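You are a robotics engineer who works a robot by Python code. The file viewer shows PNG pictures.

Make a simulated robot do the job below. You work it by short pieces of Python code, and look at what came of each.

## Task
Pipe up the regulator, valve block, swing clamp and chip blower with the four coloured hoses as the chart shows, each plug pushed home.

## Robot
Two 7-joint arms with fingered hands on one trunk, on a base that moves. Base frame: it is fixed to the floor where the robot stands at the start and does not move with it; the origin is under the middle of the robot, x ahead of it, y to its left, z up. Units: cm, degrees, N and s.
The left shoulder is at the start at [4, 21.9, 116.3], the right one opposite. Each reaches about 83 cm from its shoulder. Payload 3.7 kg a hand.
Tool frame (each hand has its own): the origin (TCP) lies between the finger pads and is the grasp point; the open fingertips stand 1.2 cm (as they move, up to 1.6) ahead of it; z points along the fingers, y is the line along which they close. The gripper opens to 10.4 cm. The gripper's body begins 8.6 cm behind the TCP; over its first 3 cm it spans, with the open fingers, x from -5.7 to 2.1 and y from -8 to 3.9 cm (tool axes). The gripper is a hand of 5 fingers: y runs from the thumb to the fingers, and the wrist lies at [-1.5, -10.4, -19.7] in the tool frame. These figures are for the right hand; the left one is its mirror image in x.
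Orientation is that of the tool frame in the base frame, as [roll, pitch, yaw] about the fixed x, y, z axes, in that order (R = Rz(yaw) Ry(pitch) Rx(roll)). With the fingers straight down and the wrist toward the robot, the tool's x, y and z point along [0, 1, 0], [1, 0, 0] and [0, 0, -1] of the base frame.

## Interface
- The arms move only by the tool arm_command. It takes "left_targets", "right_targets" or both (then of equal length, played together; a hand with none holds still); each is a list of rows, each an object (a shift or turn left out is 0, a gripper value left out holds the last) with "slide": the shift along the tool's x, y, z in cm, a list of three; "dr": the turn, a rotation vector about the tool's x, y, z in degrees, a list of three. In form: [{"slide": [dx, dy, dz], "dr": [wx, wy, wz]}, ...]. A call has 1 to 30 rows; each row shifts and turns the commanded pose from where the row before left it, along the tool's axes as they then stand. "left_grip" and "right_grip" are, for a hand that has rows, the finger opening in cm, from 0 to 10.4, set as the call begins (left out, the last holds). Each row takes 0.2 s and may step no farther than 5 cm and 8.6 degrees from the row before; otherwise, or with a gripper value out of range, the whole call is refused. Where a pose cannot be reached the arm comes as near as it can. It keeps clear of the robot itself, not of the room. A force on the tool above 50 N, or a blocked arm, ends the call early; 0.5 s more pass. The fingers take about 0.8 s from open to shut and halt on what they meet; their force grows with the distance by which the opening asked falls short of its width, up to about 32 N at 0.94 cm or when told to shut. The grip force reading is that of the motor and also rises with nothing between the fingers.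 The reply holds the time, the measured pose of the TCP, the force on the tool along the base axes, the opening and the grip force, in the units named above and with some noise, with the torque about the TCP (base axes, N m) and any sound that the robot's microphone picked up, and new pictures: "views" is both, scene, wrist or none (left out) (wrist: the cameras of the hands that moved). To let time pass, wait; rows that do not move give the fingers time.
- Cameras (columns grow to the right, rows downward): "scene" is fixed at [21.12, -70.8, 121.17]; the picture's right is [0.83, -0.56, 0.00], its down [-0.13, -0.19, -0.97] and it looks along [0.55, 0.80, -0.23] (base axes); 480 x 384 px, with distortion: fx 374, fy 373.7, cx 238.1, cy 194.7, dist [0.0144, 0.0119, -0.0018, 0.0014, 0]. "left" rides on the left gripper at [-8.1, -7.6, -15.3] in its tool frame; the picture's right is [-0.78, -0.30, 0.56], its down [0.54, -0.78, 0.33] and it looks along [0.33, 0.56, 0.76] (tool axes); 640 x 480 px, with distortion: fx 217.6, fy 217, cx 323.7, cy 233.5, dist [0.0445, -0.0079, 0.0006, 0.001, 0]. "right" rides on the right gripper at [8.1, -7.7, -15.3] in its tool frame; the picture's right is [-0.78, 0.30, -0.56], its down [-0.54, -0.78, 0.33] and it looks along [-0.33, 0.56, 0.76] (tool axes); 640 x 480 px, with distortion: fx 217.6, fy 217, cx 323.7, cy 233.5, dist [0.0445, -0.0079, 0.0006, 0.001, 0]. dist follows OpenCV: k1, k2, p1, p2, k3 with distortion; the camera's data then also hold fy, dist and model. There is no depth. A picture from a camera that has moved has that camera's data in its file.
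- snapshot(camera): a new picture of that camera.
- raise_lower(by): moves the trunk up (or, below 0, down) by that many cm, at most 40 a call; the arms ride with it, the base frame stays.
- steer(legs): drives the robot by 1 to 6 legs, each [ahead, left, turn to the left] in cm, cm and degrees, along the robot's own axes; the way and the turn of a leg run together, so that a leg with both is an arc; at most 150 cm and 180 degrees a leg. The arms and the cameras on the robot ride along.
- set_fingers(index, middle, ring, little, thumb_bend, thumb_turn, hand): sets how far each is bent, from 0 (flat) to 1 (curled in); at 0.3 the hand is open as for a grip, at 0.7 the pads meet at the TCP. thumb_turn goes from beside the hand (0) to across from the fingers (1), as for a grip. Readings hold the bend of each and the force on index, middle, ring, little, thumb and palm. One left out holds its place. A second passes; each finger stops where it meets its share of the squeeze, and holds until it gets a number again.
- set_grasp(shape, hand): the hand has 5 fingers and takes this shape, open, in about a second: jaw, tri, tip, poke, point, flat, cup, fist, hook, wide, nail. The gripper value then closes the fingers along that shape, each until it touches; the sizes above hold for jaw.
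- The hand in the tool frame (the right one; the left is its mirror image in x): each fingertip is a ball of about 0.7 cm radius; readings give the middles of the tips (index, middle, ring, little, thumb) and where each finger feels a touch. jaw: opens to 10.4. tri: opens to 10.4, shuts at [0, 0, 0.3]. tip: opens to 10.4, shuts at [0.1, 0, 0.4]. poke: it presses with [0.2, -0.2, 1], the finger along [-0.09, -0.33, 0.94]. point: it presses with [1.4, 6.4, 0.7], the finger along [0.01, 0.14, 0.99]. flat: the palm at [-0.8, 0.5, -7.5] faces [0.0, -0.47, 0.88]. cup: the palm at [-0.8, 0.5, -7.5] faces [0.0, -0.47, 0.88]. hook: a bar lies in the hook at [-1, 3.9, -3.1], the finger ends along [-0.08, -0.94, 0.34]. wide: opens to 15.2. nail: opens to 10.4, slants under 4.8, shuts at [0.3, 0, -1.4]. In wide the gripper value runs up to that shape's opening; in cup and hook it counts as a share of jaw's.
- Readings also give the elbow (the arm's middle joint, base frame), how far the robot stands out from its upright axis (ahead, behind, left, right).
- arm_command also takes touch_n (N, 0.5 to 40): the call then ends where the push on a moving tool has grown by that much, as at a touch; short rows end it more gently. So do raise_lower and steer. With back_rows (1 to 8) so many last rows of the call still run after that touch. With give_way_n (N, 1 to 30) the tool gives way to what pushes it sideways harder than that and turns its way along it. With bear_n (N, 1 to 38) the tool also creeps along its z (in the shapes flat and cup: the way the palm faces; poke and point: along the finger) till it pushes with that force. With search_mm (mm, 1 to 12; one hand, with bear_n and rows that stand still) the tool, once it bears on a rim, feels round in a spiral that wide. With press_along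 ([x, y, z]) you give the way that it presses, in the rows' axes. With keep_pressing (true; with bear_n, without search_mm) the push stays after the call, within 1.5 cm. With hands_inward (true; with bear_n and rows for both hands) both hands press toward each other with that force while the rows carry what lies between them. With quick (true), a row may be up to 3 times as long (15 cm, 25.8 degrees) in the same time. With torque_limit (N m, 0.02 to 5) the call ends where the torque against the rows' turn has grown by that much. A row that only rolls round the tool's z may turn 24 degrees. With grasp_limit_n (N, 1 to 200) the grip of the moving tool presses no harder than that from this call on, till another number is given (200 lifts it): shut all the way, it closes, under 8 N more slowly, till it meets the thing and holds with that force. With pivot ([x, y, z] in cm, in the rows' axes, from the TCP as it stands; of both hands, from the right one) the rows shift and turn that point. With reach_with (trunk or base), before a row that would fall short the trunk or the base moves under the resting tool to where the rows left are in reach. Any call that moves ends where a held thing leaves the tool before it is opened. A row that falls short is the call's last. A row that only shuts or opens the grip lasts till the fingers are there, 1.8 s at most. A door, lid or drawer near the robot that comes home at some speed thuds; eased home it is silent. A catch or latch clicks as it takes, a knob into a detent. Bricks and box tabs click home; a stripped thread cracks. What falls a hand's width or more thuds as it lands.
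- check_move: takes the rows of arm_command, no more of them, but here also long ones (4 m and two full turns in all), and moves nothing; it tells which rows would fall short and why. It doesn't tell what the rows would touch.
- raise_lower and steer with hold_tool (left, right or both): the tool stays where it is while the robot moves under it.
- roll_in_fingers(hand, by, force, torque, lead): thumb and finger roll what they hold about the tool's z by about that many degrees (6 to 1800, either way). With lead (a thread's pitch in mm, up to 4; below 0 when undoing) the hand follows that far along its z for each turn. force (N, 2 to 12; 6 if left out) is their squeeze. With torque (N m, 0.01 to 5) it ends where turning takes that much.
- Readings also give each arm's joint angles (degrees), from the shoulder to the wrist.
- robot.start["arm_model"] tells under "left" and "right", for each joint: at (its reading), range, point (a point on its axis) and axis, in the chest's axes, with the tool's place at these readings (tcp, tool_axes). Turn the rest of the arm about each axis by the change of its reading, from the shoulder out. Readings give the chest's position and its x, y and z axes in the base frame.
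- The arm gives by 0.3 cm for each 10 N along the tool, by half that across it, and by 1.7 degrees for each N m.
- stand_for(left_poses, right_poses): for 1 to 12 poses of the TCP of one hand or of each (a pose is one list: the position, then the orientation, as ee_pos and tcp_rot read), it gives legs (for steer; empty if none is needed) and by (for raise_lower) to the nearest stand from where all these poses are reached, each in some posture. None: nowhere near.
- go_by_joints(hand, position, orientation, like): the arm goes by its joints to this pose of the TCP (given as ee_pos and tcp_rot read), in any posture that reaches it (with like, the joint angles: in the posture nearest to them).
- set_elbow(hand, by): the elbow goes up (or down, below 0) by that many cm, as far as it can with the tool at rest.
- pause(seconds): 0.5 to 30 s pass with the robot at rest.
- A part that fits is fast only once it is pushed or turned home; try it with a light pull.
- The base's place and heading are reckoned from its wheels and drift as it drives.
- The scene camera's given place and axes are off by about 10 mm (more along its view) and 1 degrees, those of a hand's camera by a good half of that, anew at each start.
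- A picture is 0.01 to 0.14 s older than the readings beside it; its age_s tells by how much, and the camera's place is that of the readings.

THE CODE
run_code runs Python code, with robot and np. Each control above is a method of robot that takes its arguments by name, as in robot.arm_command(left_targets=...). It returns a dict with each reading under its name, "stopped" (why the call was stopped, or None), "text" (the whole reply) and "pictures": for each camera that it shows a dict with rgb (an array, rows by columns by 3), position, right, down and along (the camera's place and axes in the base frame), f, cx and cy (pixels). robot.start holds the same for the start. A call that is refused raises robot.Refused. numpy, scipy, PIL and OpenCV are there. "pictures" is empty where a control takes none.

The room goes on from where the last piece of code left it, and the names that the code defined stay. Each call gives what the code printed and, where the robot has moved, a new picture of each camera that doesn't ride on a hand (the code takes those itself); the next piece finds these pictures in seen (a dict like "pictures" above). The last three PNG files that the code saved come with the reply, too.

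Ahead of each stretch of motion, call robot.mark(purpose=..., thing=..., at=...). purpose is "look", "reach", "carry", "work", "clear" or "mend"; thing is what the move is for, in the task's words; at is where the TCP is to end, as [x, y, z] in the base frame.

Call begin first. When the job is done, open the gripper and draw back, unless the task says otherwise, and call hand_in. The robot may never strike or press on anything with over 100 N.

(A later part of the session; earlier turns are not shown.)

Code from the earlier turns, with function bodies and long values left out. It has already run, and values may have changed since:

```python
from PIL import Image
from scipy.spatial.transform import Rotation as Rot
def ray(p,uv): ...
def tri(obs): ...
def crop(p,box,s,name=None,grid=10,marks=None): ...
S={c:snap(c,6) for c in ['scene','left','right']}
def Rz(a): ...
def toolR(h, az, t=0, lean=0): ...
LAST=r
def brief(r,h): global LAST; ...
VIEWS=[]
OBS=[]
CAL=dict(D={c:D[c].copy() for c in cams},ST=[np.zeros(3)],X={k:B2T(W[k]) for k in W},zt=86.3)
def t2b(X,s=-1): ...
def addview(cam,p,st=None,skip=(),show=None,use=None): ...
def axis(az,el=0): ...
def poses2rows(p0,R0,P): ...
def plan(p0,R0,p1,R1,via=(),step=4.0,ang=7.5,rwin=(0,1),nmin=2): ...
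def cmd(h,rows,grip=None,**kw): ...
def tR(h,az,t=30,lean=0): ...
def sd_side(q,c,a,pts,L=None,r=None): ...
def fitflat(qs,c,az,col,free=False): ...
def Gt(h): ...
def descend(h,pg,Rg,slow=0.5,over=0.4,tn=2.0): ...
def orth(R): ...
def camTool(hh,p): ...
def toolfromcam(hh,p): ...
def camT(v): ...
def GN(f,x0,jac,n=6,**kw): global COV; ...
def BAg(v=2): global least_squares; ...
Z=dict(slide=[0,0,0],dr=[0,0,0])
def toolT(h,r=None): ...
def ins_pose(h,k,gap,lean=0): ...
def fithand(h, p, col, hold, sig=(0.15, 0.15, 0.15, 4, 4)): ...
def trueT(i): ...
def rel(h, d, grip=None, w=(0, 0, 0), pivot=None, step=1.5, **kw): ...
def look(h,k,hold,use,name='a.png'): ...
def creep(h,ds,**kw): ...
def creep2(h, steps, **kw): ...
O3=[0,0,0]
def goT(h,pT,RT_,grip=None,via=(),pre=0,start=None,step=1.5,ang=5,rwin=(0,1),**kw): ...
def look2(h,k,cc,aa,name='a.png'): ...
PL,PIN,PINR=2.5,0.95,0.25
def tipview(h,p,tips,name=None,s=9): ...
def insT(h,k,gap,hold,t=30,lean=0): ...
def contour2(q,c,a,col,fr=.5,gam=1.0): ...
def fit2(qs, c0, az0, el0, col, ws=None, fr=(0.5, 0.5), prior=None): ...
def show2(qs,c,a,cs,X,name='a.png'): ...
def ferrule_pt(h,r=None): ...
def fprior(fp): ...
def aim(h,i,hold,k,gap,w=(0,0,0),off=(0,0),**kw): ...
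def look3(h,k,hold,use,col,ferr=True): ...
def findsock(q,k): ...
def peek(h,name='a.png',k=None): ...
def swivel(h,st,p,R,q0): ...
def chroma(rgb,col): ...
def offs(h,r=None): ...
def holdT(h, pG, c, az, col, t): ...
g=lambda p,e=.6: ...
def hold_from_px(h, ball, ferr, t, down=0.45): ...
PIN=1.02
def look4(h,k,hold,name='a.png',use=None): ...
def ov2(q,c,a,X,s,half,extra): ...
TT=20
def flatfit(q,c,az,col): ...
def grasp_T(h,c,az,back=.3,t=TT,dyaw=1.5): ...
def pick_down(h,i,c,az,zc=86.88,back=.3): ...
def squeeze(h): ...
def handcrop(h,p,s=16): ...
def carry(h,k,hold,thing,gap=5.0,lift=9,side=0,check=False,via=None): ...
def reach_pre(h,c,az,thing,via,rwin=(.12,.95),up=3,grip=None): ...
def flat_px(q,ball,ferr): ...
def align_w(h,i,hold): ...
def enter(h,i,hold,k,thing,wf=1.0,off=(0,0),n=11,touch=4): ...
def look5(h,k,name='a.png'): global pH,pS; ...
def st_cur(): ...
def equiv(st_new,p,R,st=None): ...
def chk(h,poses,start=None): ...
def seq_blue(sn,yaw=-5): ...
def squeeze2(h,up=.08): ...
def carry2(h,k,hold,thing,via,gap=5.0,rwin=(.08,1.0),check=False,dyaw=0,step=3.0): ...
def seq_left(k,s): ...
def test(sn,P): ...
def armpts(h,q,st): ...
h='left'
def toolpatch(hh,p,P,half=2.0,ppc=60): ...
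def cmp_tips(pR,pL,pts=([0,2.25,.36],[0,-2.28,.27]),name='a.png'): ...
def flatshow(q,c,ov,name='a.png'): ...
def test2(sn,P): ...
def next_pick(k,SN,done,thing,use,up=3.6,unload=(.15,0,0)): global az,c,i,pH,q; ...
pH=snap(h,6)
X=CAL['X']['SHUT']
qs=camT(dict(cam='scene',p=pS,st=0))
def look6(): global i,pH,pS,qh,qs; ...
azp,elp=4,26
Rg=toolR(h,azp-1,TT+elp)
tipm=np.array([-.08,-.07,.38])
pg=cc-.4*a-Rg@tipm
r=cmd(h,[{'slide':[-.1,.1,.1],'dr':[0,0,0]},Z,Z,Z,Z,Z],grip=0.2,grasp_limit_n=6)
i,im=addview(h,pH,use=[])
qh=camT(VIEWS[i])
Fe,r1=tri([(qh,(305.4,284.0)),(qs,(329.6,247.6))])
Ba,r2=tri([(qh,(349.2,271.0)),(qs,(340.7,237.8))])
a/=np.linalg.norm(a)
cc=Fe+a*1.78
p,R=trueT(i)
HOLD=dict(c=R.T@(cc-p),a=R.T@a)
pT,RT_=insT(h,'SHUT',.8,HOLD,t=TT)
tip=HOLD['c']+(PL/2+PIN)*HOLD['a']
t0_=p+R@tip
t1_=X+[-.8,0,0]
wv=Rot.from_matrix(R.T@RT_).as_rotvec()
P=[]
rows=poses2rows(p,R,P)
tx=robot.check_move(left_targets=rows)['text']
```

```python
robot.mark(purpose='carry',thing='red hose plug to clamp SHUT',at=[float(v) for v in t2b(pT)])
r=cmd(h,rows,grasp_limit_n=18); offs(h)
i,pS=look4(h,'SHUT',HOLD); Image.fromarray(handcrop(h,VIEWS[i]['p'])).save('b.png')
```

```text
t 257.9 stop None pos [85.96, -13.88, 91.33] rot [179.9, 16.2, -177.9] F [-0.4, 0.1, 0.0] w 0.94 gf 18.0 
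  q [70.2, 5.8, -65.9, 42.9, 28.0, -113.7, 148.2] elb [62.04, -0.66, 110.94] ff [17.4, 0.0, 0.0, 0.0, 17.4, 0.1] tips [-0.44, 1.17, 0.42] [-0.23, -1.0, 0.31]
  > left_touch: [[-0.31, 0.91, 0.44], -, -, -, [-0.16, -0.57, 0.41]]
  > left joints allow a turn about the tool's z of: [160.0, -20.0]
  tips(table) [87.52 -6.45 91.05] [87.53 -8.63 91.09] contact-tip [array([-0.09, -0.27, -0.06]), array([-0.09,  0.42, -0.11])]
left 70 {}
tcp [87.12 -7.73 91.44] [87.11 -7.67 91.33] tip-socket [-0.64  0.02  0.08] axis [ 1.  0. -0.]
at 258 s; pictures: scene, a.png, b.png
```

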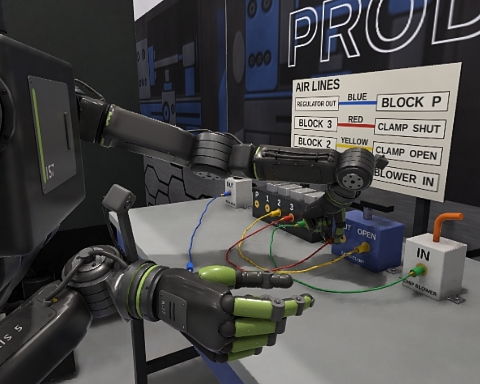

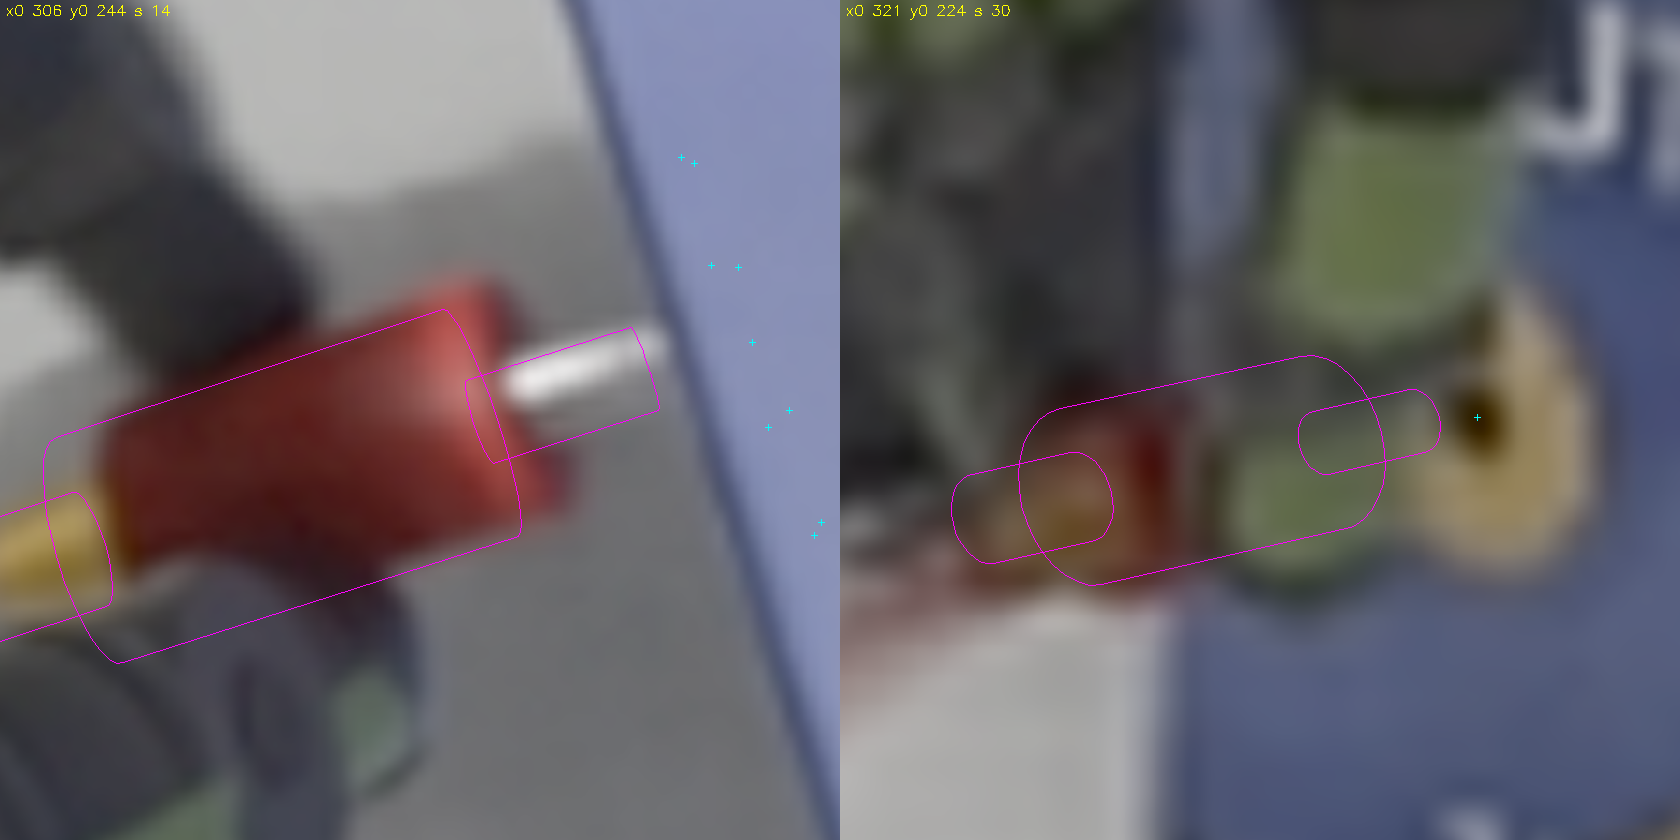

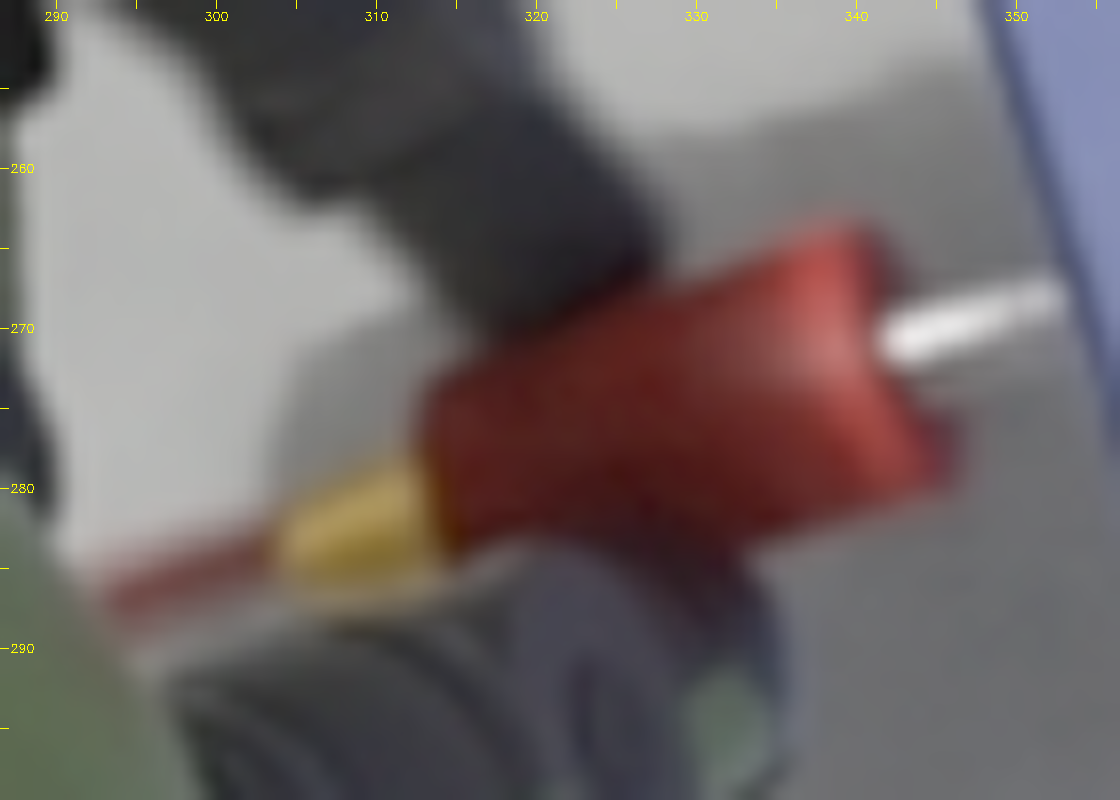

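```python
i=look5(h,'SHUT'); qh=camT(VIEWS[i]); qs=camT(dict(cam='scene',p=pS,st=0))
Image.fromarray(crop(g(qh,.55),(298,255,358,295),22,grid=5)).save('b.png')
r=robot.pause(seconds=0.5); brief(r,h); offs(h)
```

```text
left 71 {}
tcp [87.05 -7.66 91.3 ] [87.11 -7.67 91.33]
t 259.6 stop None pos [85.93, -13.92, 91.29] rot [180.0, 16.3, -177.9] F [0.4, -0.4, -0.4] w 0.95 gf 17.8 
  q [70.2, 5.8, -66.0, 42.9, 27.9, -113.7, 148.3] elb [62.04, -0.66, 110.94] ff [16.3, 0.0, 0.0, 0.0, 16.3, 0.0] tips [-0.44, 1.17, 0.42] [-0.45, -1.11, 0.26]
  > left_mean force: [0.42, 0.21, -0.68]
  > left_touch: [[-0.41, 0.78, 0.4], -, -, -, [-0.37, -0.59, 0.4]]
  > right_mean force: [0.22, 0.14, -0.14]
  tips(table) [87.5  -6.49 91.01] [87.71 -8.76 91.17] contact-tip [array([ 0.01, -0.39,  0.01]), array([-0.09,  0.51, -0.16])]
at 260 s; pictures: scene, a.png, b.png
```

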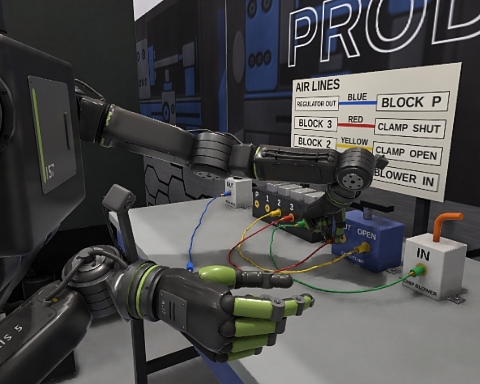

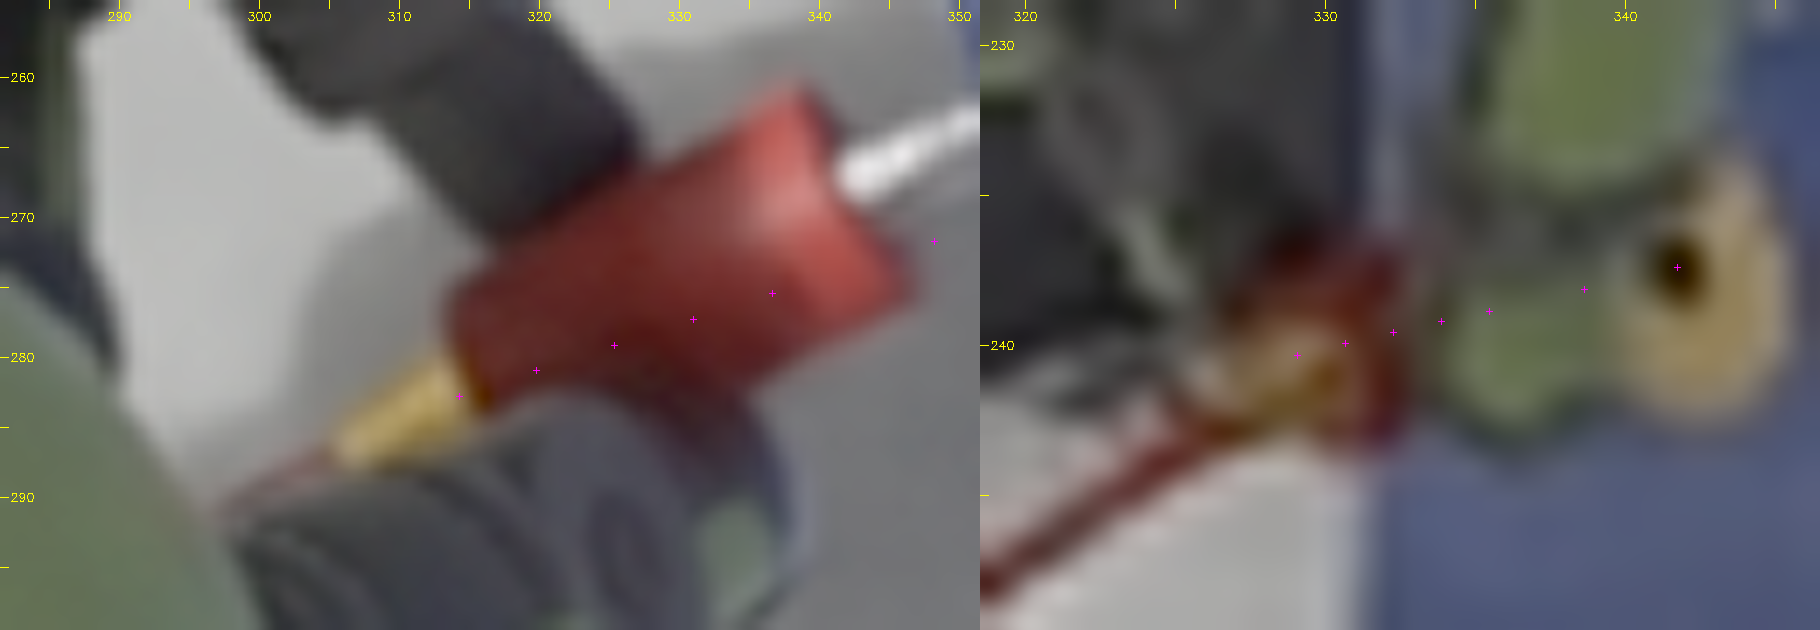

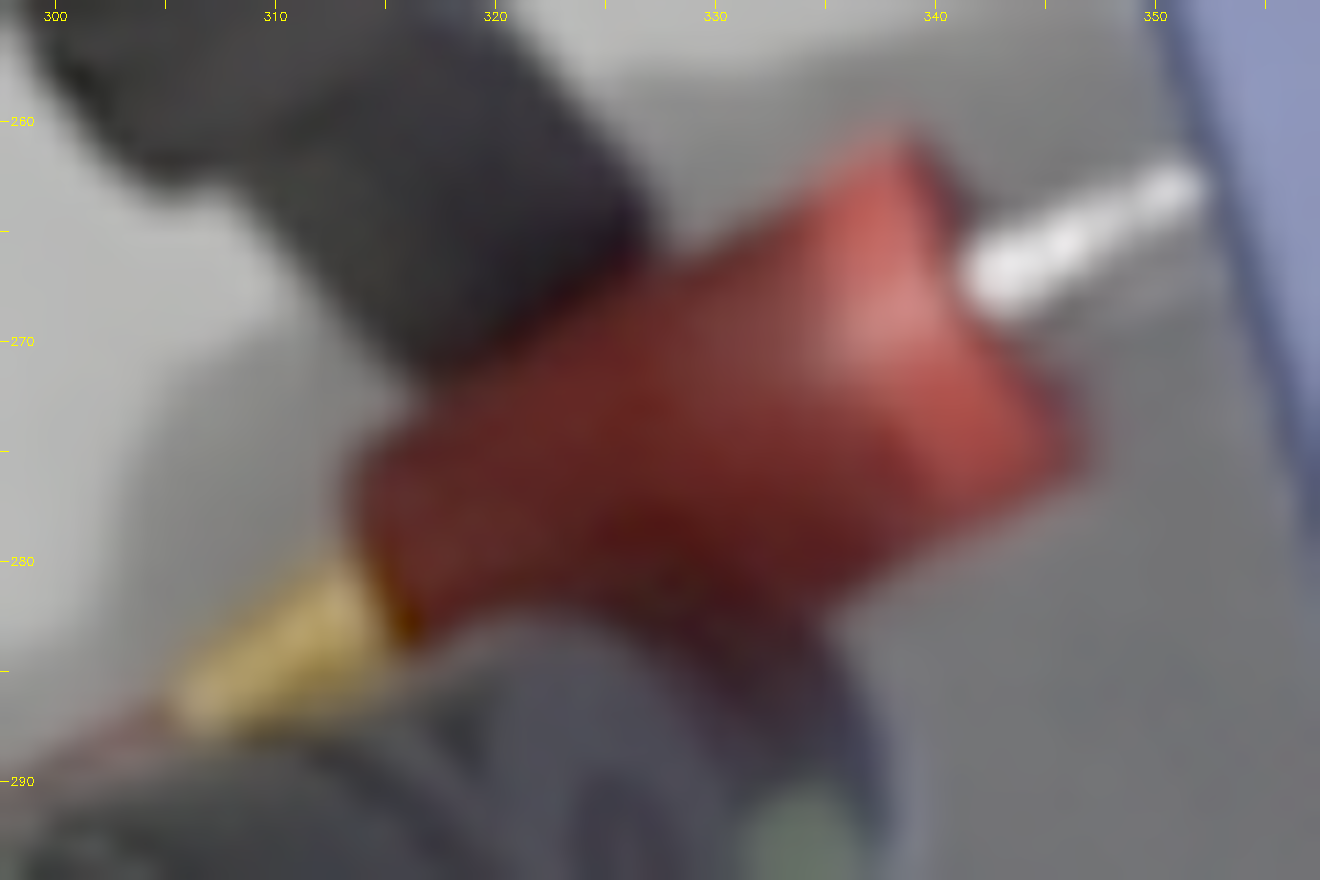

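```python
r=cmd(h,[Z]*5,grasp_limit_n=8); offs(h)
i=look5(h,'SHUT'); qh=camT(VIEWS[i]); qs=camT(dict(cam='scene',p=pS,st=0))
Image.fromarray(crop(g(qh,.55),(298,255,358,295),22,grid=5)).save('b.png')
```

```text
t 260.7 stop None pos [85.93, -13.92, 91.29] rot [180.0, 16.3, -177.9] F [0.1, 1.0, -0.6] w 0.97 gf 8.5 
  q [70.2, 5.8, -66.0, 42.9, 27.9, -113.7, 148.3] elb [62.04, -0.66, 110.94] ff [7.5, 0.0, 0.1, 0.0, 7.7, 0.1] tips [-0.13, 1.3, 0.39] [-0.32, -1.12, 0.3]
  > left_mean force: [-0.28, -0.05, -0.04]
  > left_touch: [[-0.15, 0.85, 0.53], -, -, -, [-0.1, -0.59, 0.45]]
  > right_mean force: [-0.17, 0.0, -0.08]
  > left joints allow a turn about the tool's z of: [160.0, -20.0]
  tips(table) [87.18 -6.39 90.95] [87.6  -8.78 91.09] contact-tip [array([ 0.11, -0.44, -0.13]), array([-0.23,  0.51, -0.21])]
left 72 {}
tcp [87.05 -7.65 91.3 ] [87.09 -7.71 91.29]
at 261 s; pictures: scene, a.png, b.png
```

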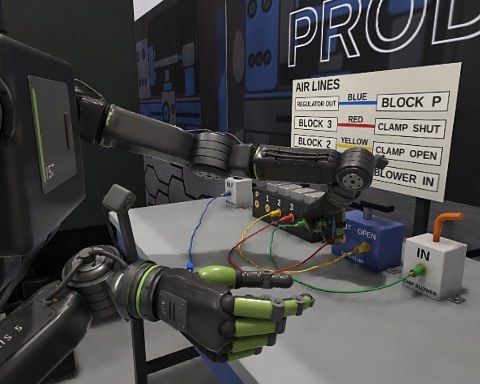

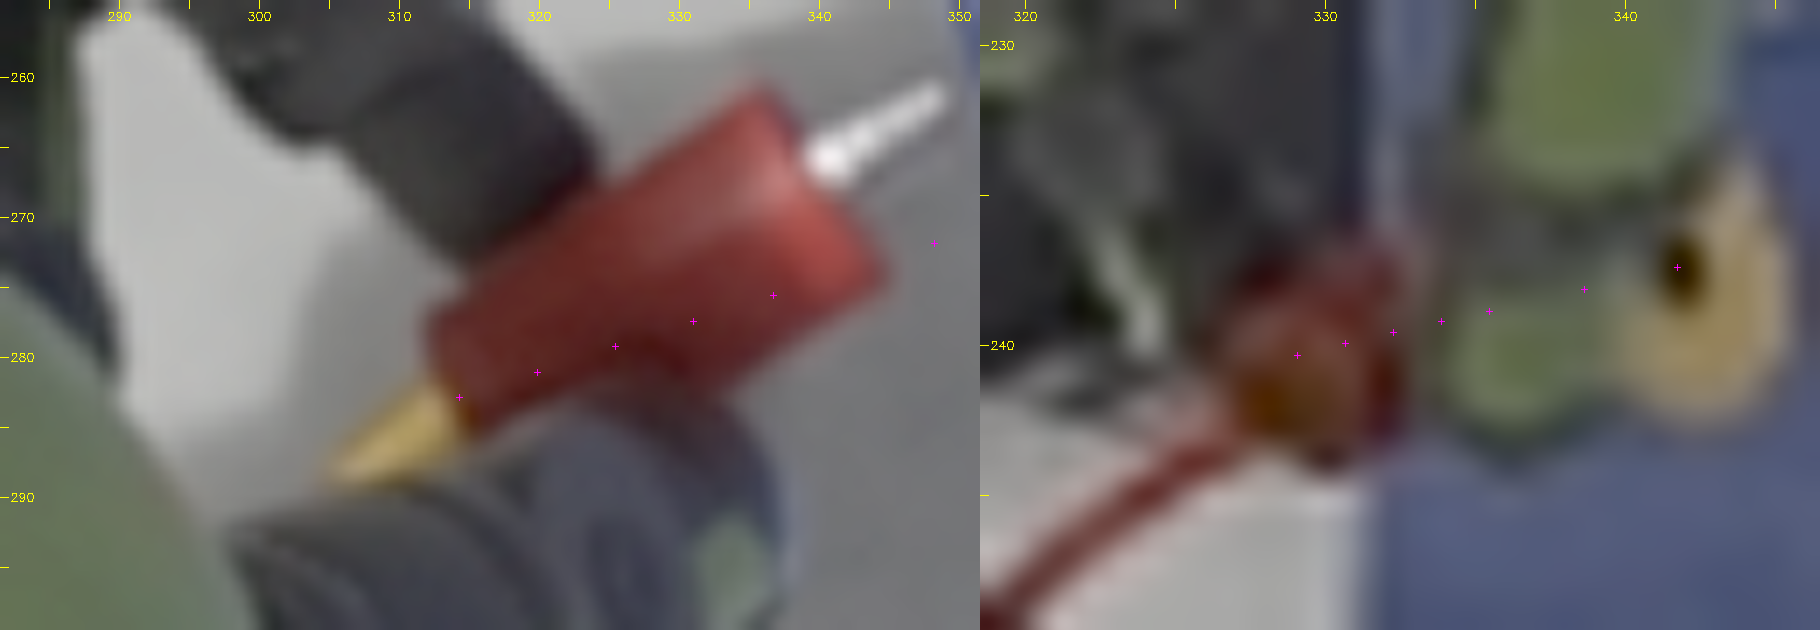

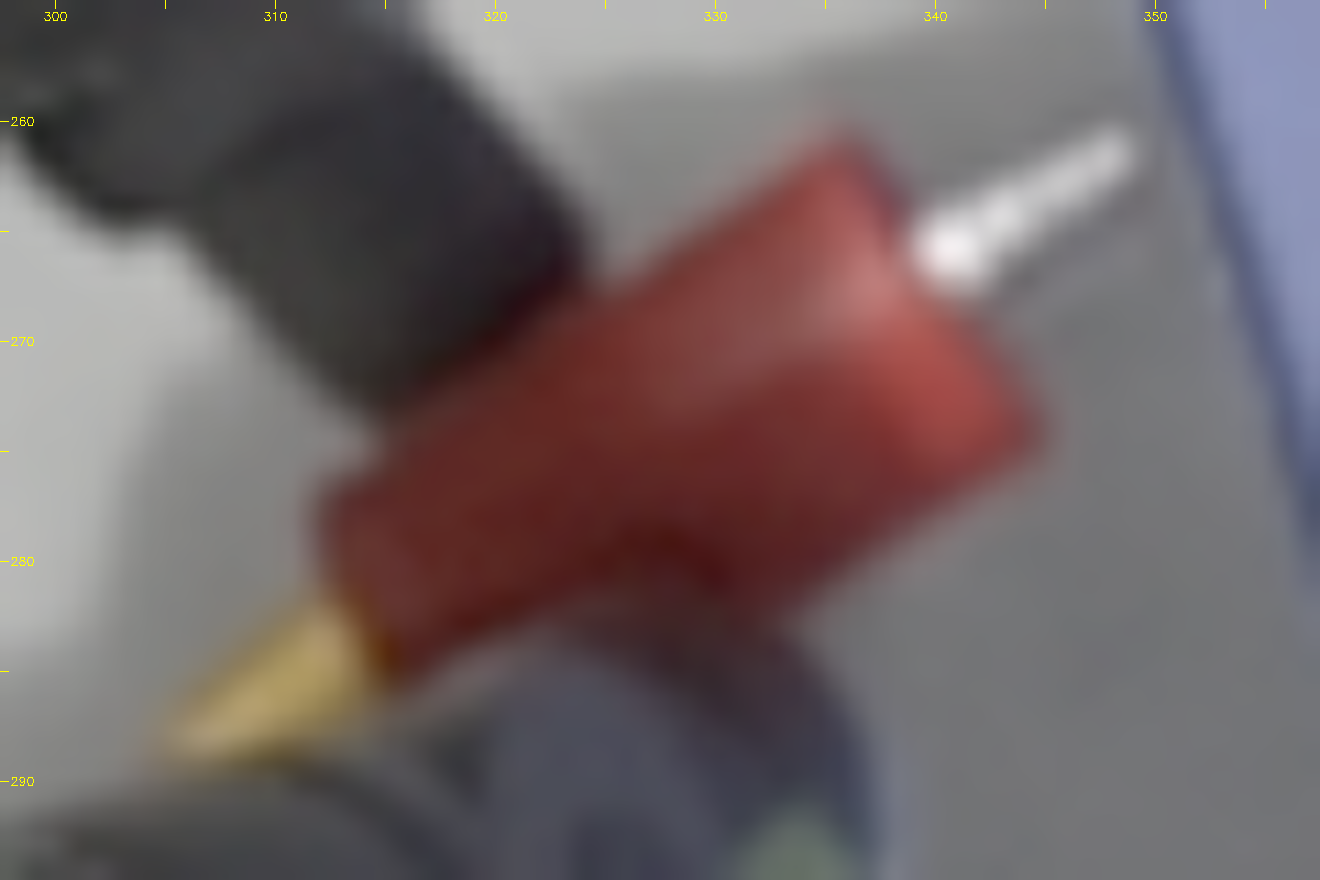

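```python
Fe,r1=tri([(qh,(310.0,285.4)),(qs,(328.6,241.8))]); print(Fe-X,r1)
o,d=ray(qh,(347.8,262.9)); p,R=trueT(i); T_=[p+R@np.array(LAST['left_fingertips'][j]) for j in (0,4)]; print('pinch',(T_[0]+T_[1])/2-X)
for pitch in (0,3,6,9):
    zz=Fe[2]+3.8*np.sin(np.radians(pitch)); B=o+d*(zz-o[2])/d[2]; a_=(B-Fe)/np.linalg.norm(B-Fe); print(pitch,round(np.linalg.norm(B-Fe),2),'ball',B-X,'az',np.degrees(np.arctan2(a_[1],a_[0])),'axis at pinch',Fe+a_*1.3-X)
ims=[]
for pitch in (0,6):
    zz=Fe[2]+3.8*np.sin(np.radians(pitch)); B=o+d*(zz-o[2])/d[2]; a_=(B-Fe)/np.linalg.norm(B-Fe); c_=Fe+1.75*a_
    ims.append(np.hstack([ov2(g(qh,.55),c_,a_,X,14,25,[]),ov2(g(qs,.55),c_,a_,X,35,10,[])]))
Image.fromarray(np.vstack(ims)).save('a.png')
```

```text
[-4.39 -0.13 -0.17] [array([1.1, 0.9]), array([-0.4, -0.3])]
pinch [-3.17  0.07  0.2 ]
0 3.67 ball [-0.85  0.83 -0.17] az 15.212380341699697 axis at pinch [-3.14  0.21 -0.17]
3 3.68 ball [-0.83  0.75  0.03] az 13.811970888446403 axis at pinch [-3.13  0.18 -0.1 ]
6 3.7 ball [-0.8   0.66  0.23] az 12.416756403808945 axis at pinch [-3.13  0.15 -0.03]
9 3.73 ball [-0.78  0.58  0.42] az 11.032177661129436 axis at pinch [-3.13  0.12  0.04]
at 261 s; pictures: a.png
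```

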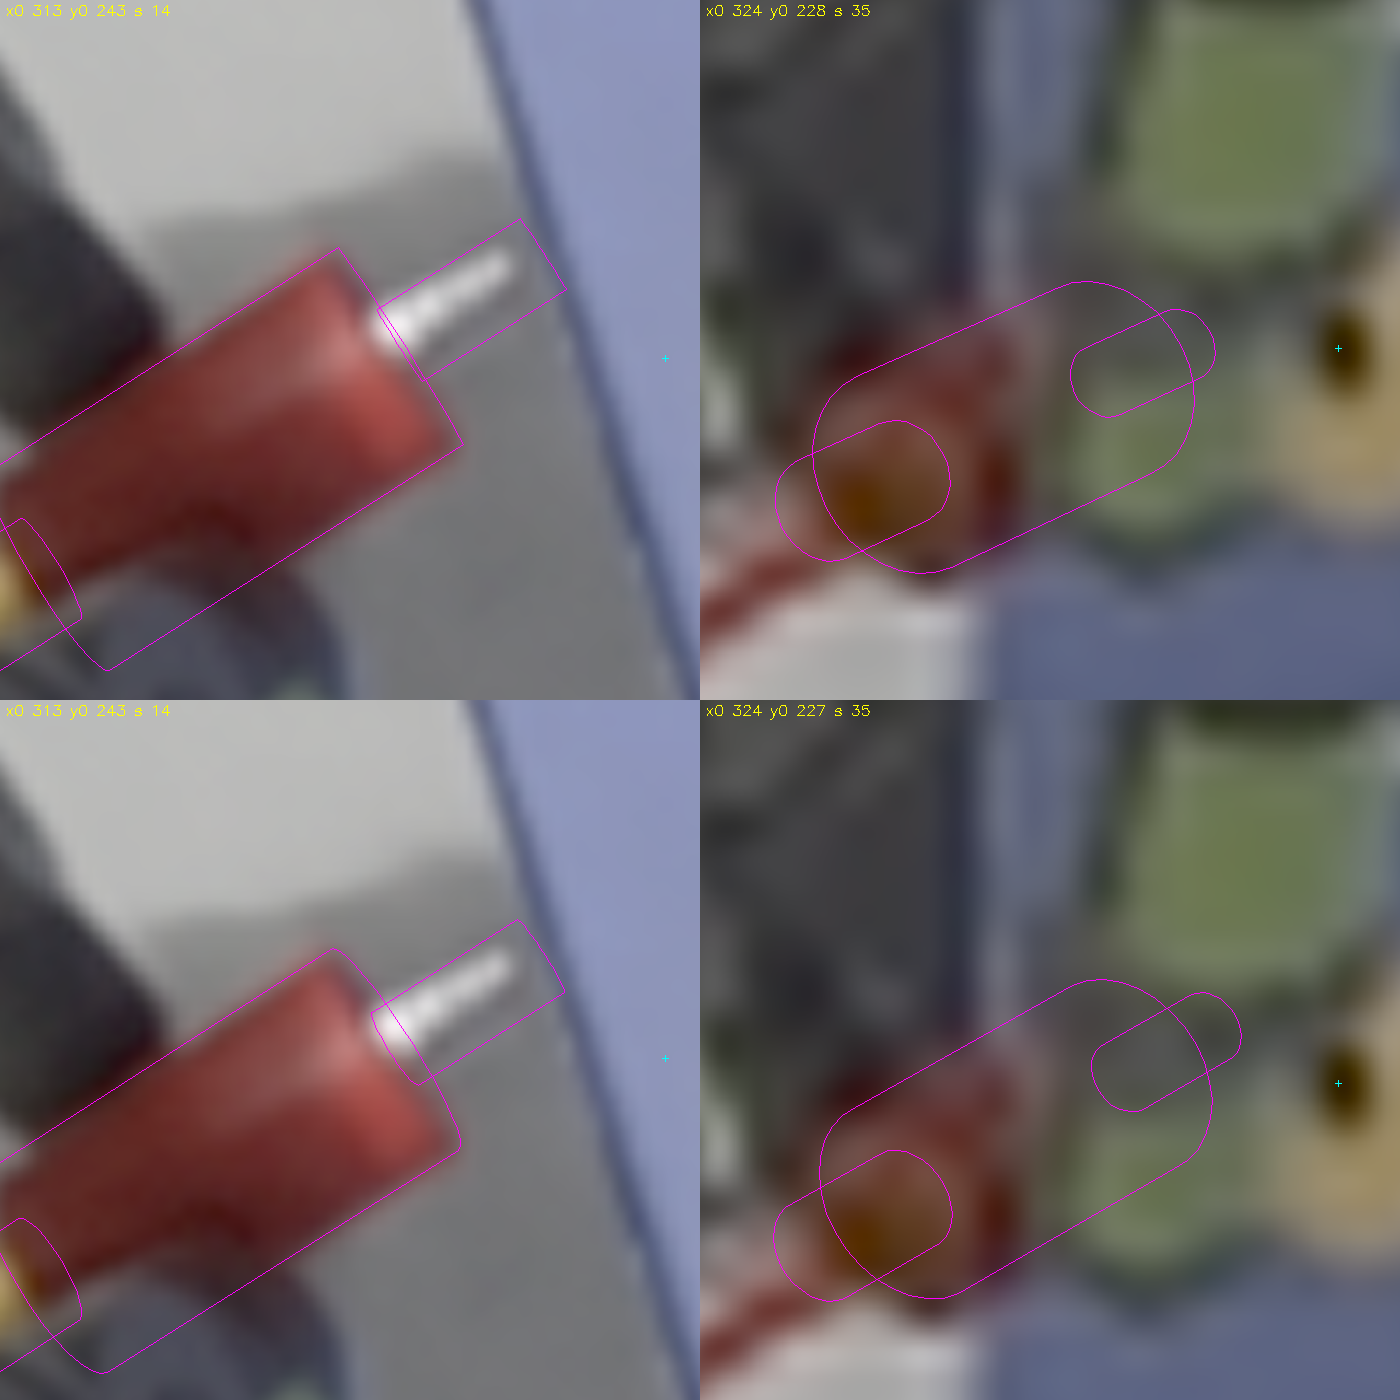

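```python
zz=Fe[2]+3.8*np.sin(np.radians(5)); B=o+d*(zz-o[2])/d[2]; a_=(B-Fe)/np.linalg.norm(B-Fe); c_=B-a_*(PL/2+PIN-PINR)
HOLD=dict(c=R.T@(c_-p),a=R.T@a_); print(HOLD)
w=np.array([0,4.0,-9.0]); R1=Rot.from_rotvec(np.radians(w)).as_matrix()@R; p1=X+[-.7,0,0]-R1@(HOLD['c']+(PL/2+PIN)*HOLD['a']); print(p1-p,R1@HOLD['a'])
pt,Rt=toolT(h); tx=chk(h,[(p1,R1),(p1+[1,0,0],R1),(p1+[1.5,0,0],Rz(5)@R1),(p1+[2.8,0,0],Rz(9)@R1)]); print(tx[:300])
if tx.startswith('every'):
    PURP,THING='carry','red hose plug to clamp SHUT'
    r=aim(h,i,HOLD,'SHUT',.7,w=w); offs(h)
    i,pS=look4(h,'SHUT',HOLD); Image.fromarray(crop(g(VIEWS[i]['p'],.55),(298,255,358,295),22,grid=5)).save('b.png')
```

```text
{'c': array([-0.56,  0.22,  0.68]), 'a': array([-0.97,  0.11,  0.19])}
[-0.19 -0.28  0.02] [1.   0.07 0.02]
left hand would fall short: row 4 (row 4: the arm is stretched; short by 0.3 cm and 1.0 degrees; the last pose is in reach with the trunk moved by -5.0 cm; with reach_with the robot looks for a place from which the rows are in reach)
left fingertips at the last pose, as now bent (base frame): [[88.7
at 261 s; pictures: scene
```

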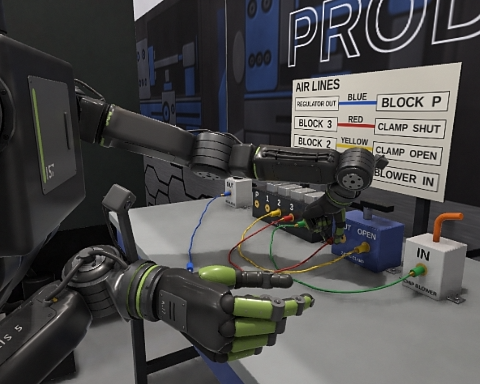

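```python
for wy in (3,2,1,0):
    w=np.array([0,wy,-9.0]); R1=Rot.from_rotvec(np.radians(w)).as_matrix()@R; p1=X+[-.7,0,0]-R1@(HOLD['c']+(PL/2+PIN)*HOLD['a'])
    print(wy,chk(h,[(p1,R1),(p1+[1,0,0],R1),(p1+[1.5,0,0],Rz(5)@R1),(p1+[2.8,0.15,0.1],Rz(9)@R1),(p1+[3.3,0.15,0.1],Rz(9)@R1)]).split('\n')[0][:130])
print(LAST['trunk travel left (down, up)'],st_cur())
```

```text
3 left hand would fall short: row 5 (row 5: the arm is stretched; short by 0.6 cm and 0.0 degrees; the last pose is in reach with th
2 every row is in reach
1 every row is in reach
0 every row is in reach
[-44.8, 2.3] [ 22.37  -6.14 -20.46]
at 261 s; pictures: scene
```

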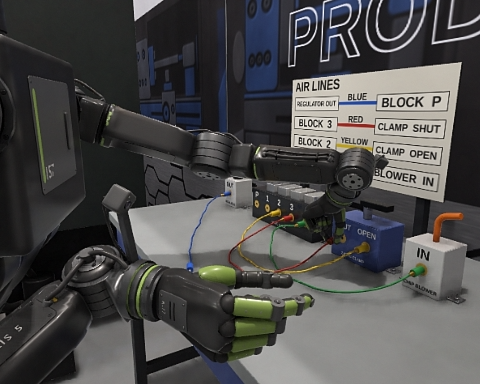

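```python
w=np.array([0,2.5,-9.0]); PURP,THING='carry','red hose plug to clamp SHUT'
r=aim(h,i,HOLD,'SHUT',.7,w=w); offs(h)
i,pS=look4(h,'SHUT',HOLD); Image.fromarray(crop(g(VIEWS[i]['p'],.55),(298,255,358,295),22,grid=5)).save('b.png')
```

```text
shift [-0.21 -0.28 -0.05] axis [1.   0.07 0.05]
t 262.1 stop None pos [85.91, -14.23, 91.33] rot [179.9, 13.8, 173.0] F [-0.1, -0.2, -0.2] w 0.91 gf 8.2 
  q [69.2, 9.2, -66.9, 50.1, 28.3, -112.9, 141.6] elb [62.7, 1.13, 110.82] ff [7.1, 0.0, 0.0, 0.1, 7.2, 0.0] tips [-0.13, 1.3, 0.39] [0.02, -1.24, 0.33]
  > left_touch: [[-0.12, 0.77, 0.49], -, -, -, [-0.13, -0.61, 0.42]]
  > left joints allow a turn about the tool's z of: [140.0, -30.0]
  tips(table) [87.37 -6.73 90.98] [87.09 -9.26 91.  ] contact-tip [array([-0.01, -0.53, -0.1 ]), array([ 0.2 ,  0.62, -0.05])]
left 73 {}
tcp [86.97 -7.94 91.32] [87.09 -8.02 91.33] tip-socket [-0.57 -0.02  0.08] axis [1.   0.07 0.05]
at 262 s; pictures: scene, a.png, b.png
```

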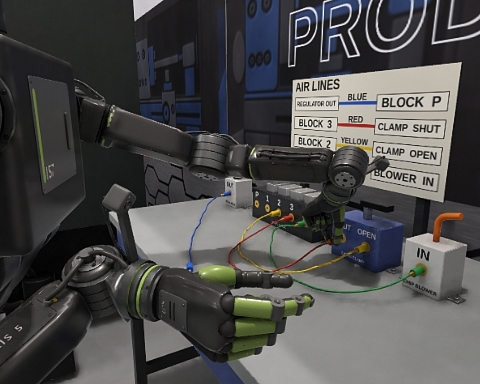

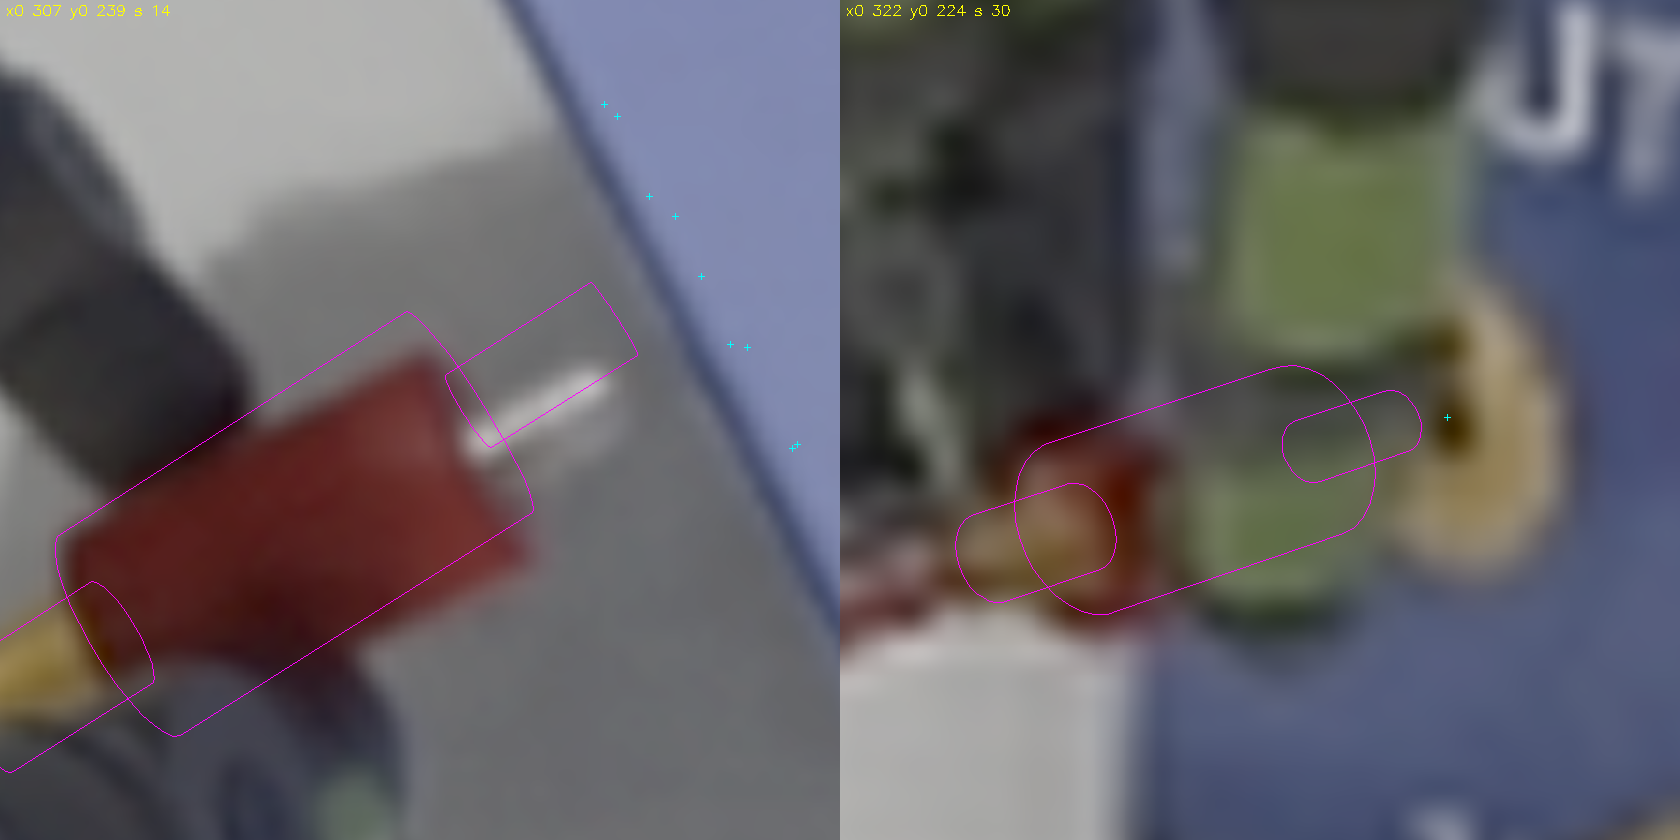

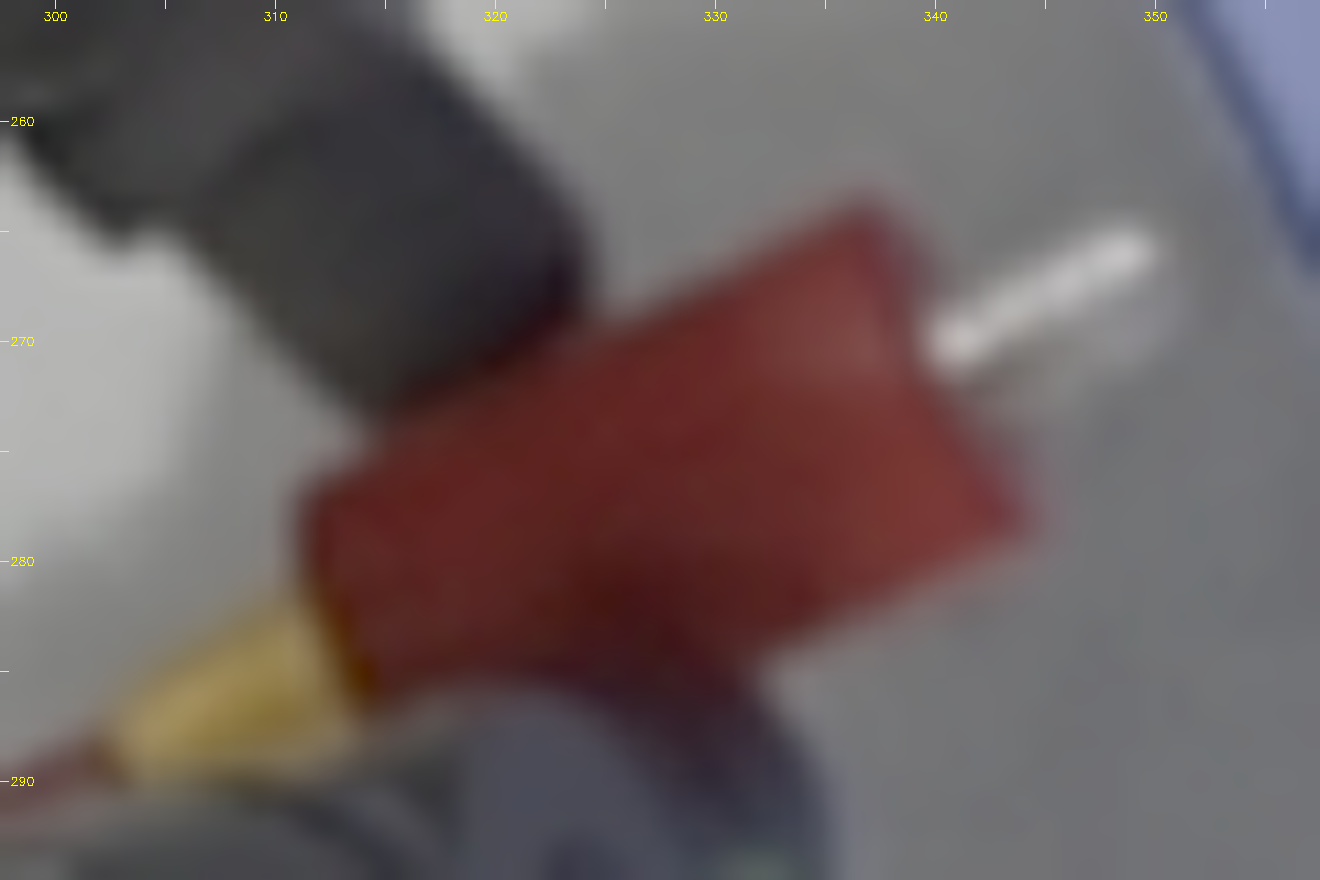

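```python
def rehold(h,hold,ball,ferr):
    # keep the heights of ball and ferrule in the hand, take the rest from the picture
    q=camTool(h,S[h]); n=np.cross(hold['a'],[0,1,0]); n/=np.linalg.norm(n); P=[]
    for uv in (ball,ferr):
        o,d=ray(q,uv); P.append(o+d*((hold['c']-o)@n)/(d@n))
    a=P[0]-P[1]; L=np.linalg.norm(a); a/=L; print('  ball-ferrule %.2f'%L); return dict(c=P[0]-a*(PL/2+PIN-PINR),a=a)
HOLD=rehold(h,HOLD,(348.7,267.5),(307.7,286.2)); print(HOLD); p,R=trueT(i); print(R@HOLD['a'],p+R@(HOLD['c']+2.27*HOLD['a'])-X)
def enter2(h,i,hold,k,thing,w,off=(0,0),n=10,touch=4,**kw):
    p,R=trueT(i); G=np.array([0,0,.5]); w=np.array(w,float)
    R1=Rot.from_rotvec(np.radians(w)).as_matrix()@R; tip=p+(R-R1)@G+R1@(hold['c']+(PL/2+PIN)*hold['a'])
    e=CAL['X'][k]+[0,off[0],off[1]]-tip; print('axis',R1@hold['a'],'to socket',e)
    m=3; d=np.array([(e[0]-.45)/m,e[1]/m,e[2]/m])
    robot.mark(purpose='work',thing=thing,at=[float(v) for v in t2b(p+e+[1,0,0])])
    r=creep2(h,[(d,w/m)]*m+[([.12,0,0],O3)]*n,touch_n=touch,**kw); offs(h); return r
r=enter2(h,i,HOLD,'SHUT','red hose plug into clamp SHUT',(0,0,2.0),off=(.03,0),n=11)
i=look5(h,'SHUT')
```

```text
ball-ferrule 3.87
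{'c': array([-0.47,  0.11,  0.66]), 'a': array([-0.98, -0.03,  0.19])}
[ 1.   -0.08  0.05] [-0.67 -0.44  0.08]
axis [ 1.   -0.04  0.05] to socket [ 0.67  0.38 -0.07]
t 264.9 stop stopped in row 12 (left hand): the force on the tool changed by as much as was asked; the commanded pose now lies on the row's line, as far along as the tool got pos [86.88, -14.02, 91.3] rot [179.8, 13.9, 175.0] F [-0.2, -0.1, 0.4] w 0.94 gf 7.5 
  q [70.3, 7.2, -66.4, 44.2, 27.9, -111.2, 140.9] elb [62.25, 0.44, 111.37] ff [7.3, 0.0, 0.0, 0.1, 7.1, 0.1] tips [-0.13, 1.3, 0.39] [0.0, -1.0, 0.22]
  > left_touch: [[0.02, 0.7, 0.48], -, -, -, [0.04, -0.64, 0.38]]
  > left joints allow a turn about the tool's z of: [150.0, -20.0]
  > stopped in row 12 (left hand): the force on the tool changed by as much as was asked; the commanded pose now lies on the row's line, as far along as the tool got
  F table [-0.19 -0.11  0.4 ] tq [0.01 0.   0.  ] tcp [88.04 -7.74 91.3 ]
  tips(table) [88.28 -6.45 90.96] [88.08 -8.74 91.08] contact-tip [array([-0.13, -0.6 , -0.13]), array([ 0.  ,  0.36, -0.16])]
left 74 {}
tcp [87.9  -7.76 91.32] [88.04 -7.74 91.3 ]
at 265 s; pictures: scene, a.png
```

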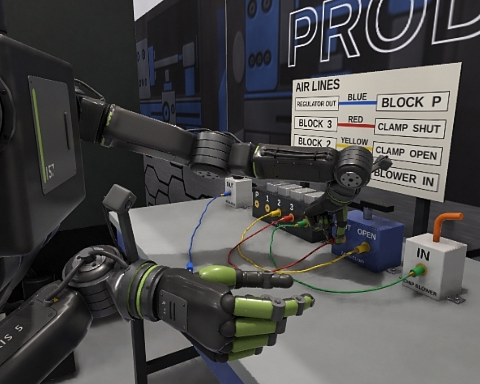

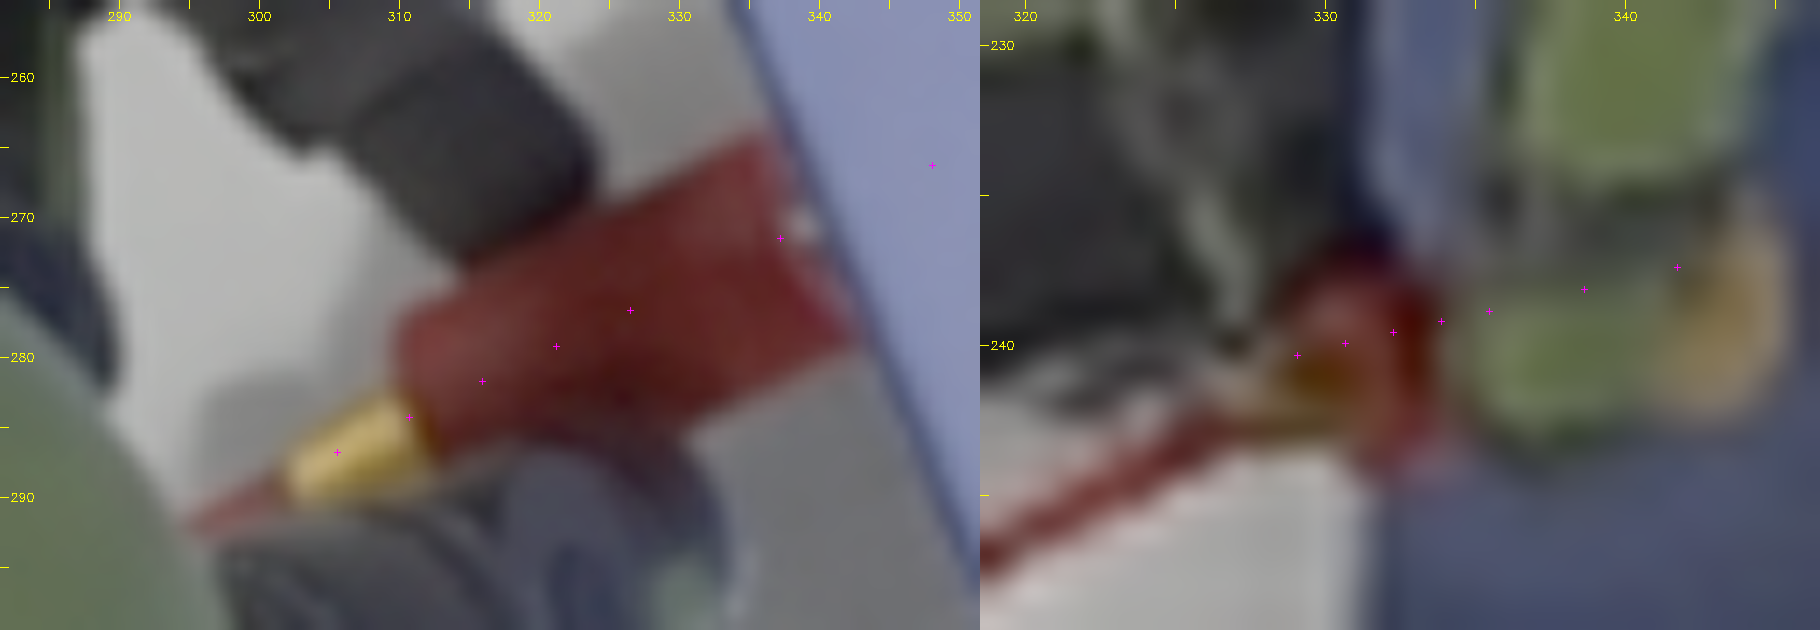

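```python
r=creep2(h,[([.03,0,.09],(0,0,.5))]*2+[([.08,0,0],(0,0,.3))]*5,touch_n=4); offs(h)
i=look5(h,'SHUT')
ims=[crop(g(VIEWS[j]['p'],.5),(298,258,352,294),16,grid=5) for j in (73,74,i)]
Image.fromarray(np.vstack(ims)).save('b.png')
```

```text
t 266.9 stop stopped in row 7 (left hand): the force on the tool changed by as much as was asked; the commanded pose now lies on the row's line, as far along as the tool got pos [86.85, -14.02, 91.37] rot [179.7, 13.8, 177.0] F [-2.5, -0.6, 0.3] w 0.93 gf 7.9 
  q [71.2, 5.4, -66.0, 40.0, 27.7, -110.7, 141.2] elb [62.1, -1.01, 111.75] ff [7.2, 0.1, 0.1, 0.0, 7.2, 0.1] tips [-0.13, 1.3, 0.39] [0.11, -1.08, 0.38]
  > left_touch: [[-0.1, 0.89, 0.49], -, -, -, [0.07, -0.63, 0.32]]
  > left joints allow a turn about the tool's z of: [150.0, -10.0]
  > stopped in row 7 (left hand): the force on the tool changed by as much as was asked; the commanded pose now lies on the row's line, as far along as the tool got
  F table [-2.45 -0.78  0.3 ] tq [-0.04 -0.01 -0.02] tcp [88.01 -7.75 91.37]
  tips(table) [88.2  -6.44 91.03] [88.02 -8.82 90.97] contact-tip [array([ 0.  , -0.41, -0.11]), array([0.02, 0.45, 0.07])]
left 75 {}
tcp [88.14 -7.81 91.4 ] [88.01 -7.75 91.37]
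at 267 s; pictures: scene, a.png, b.png
```

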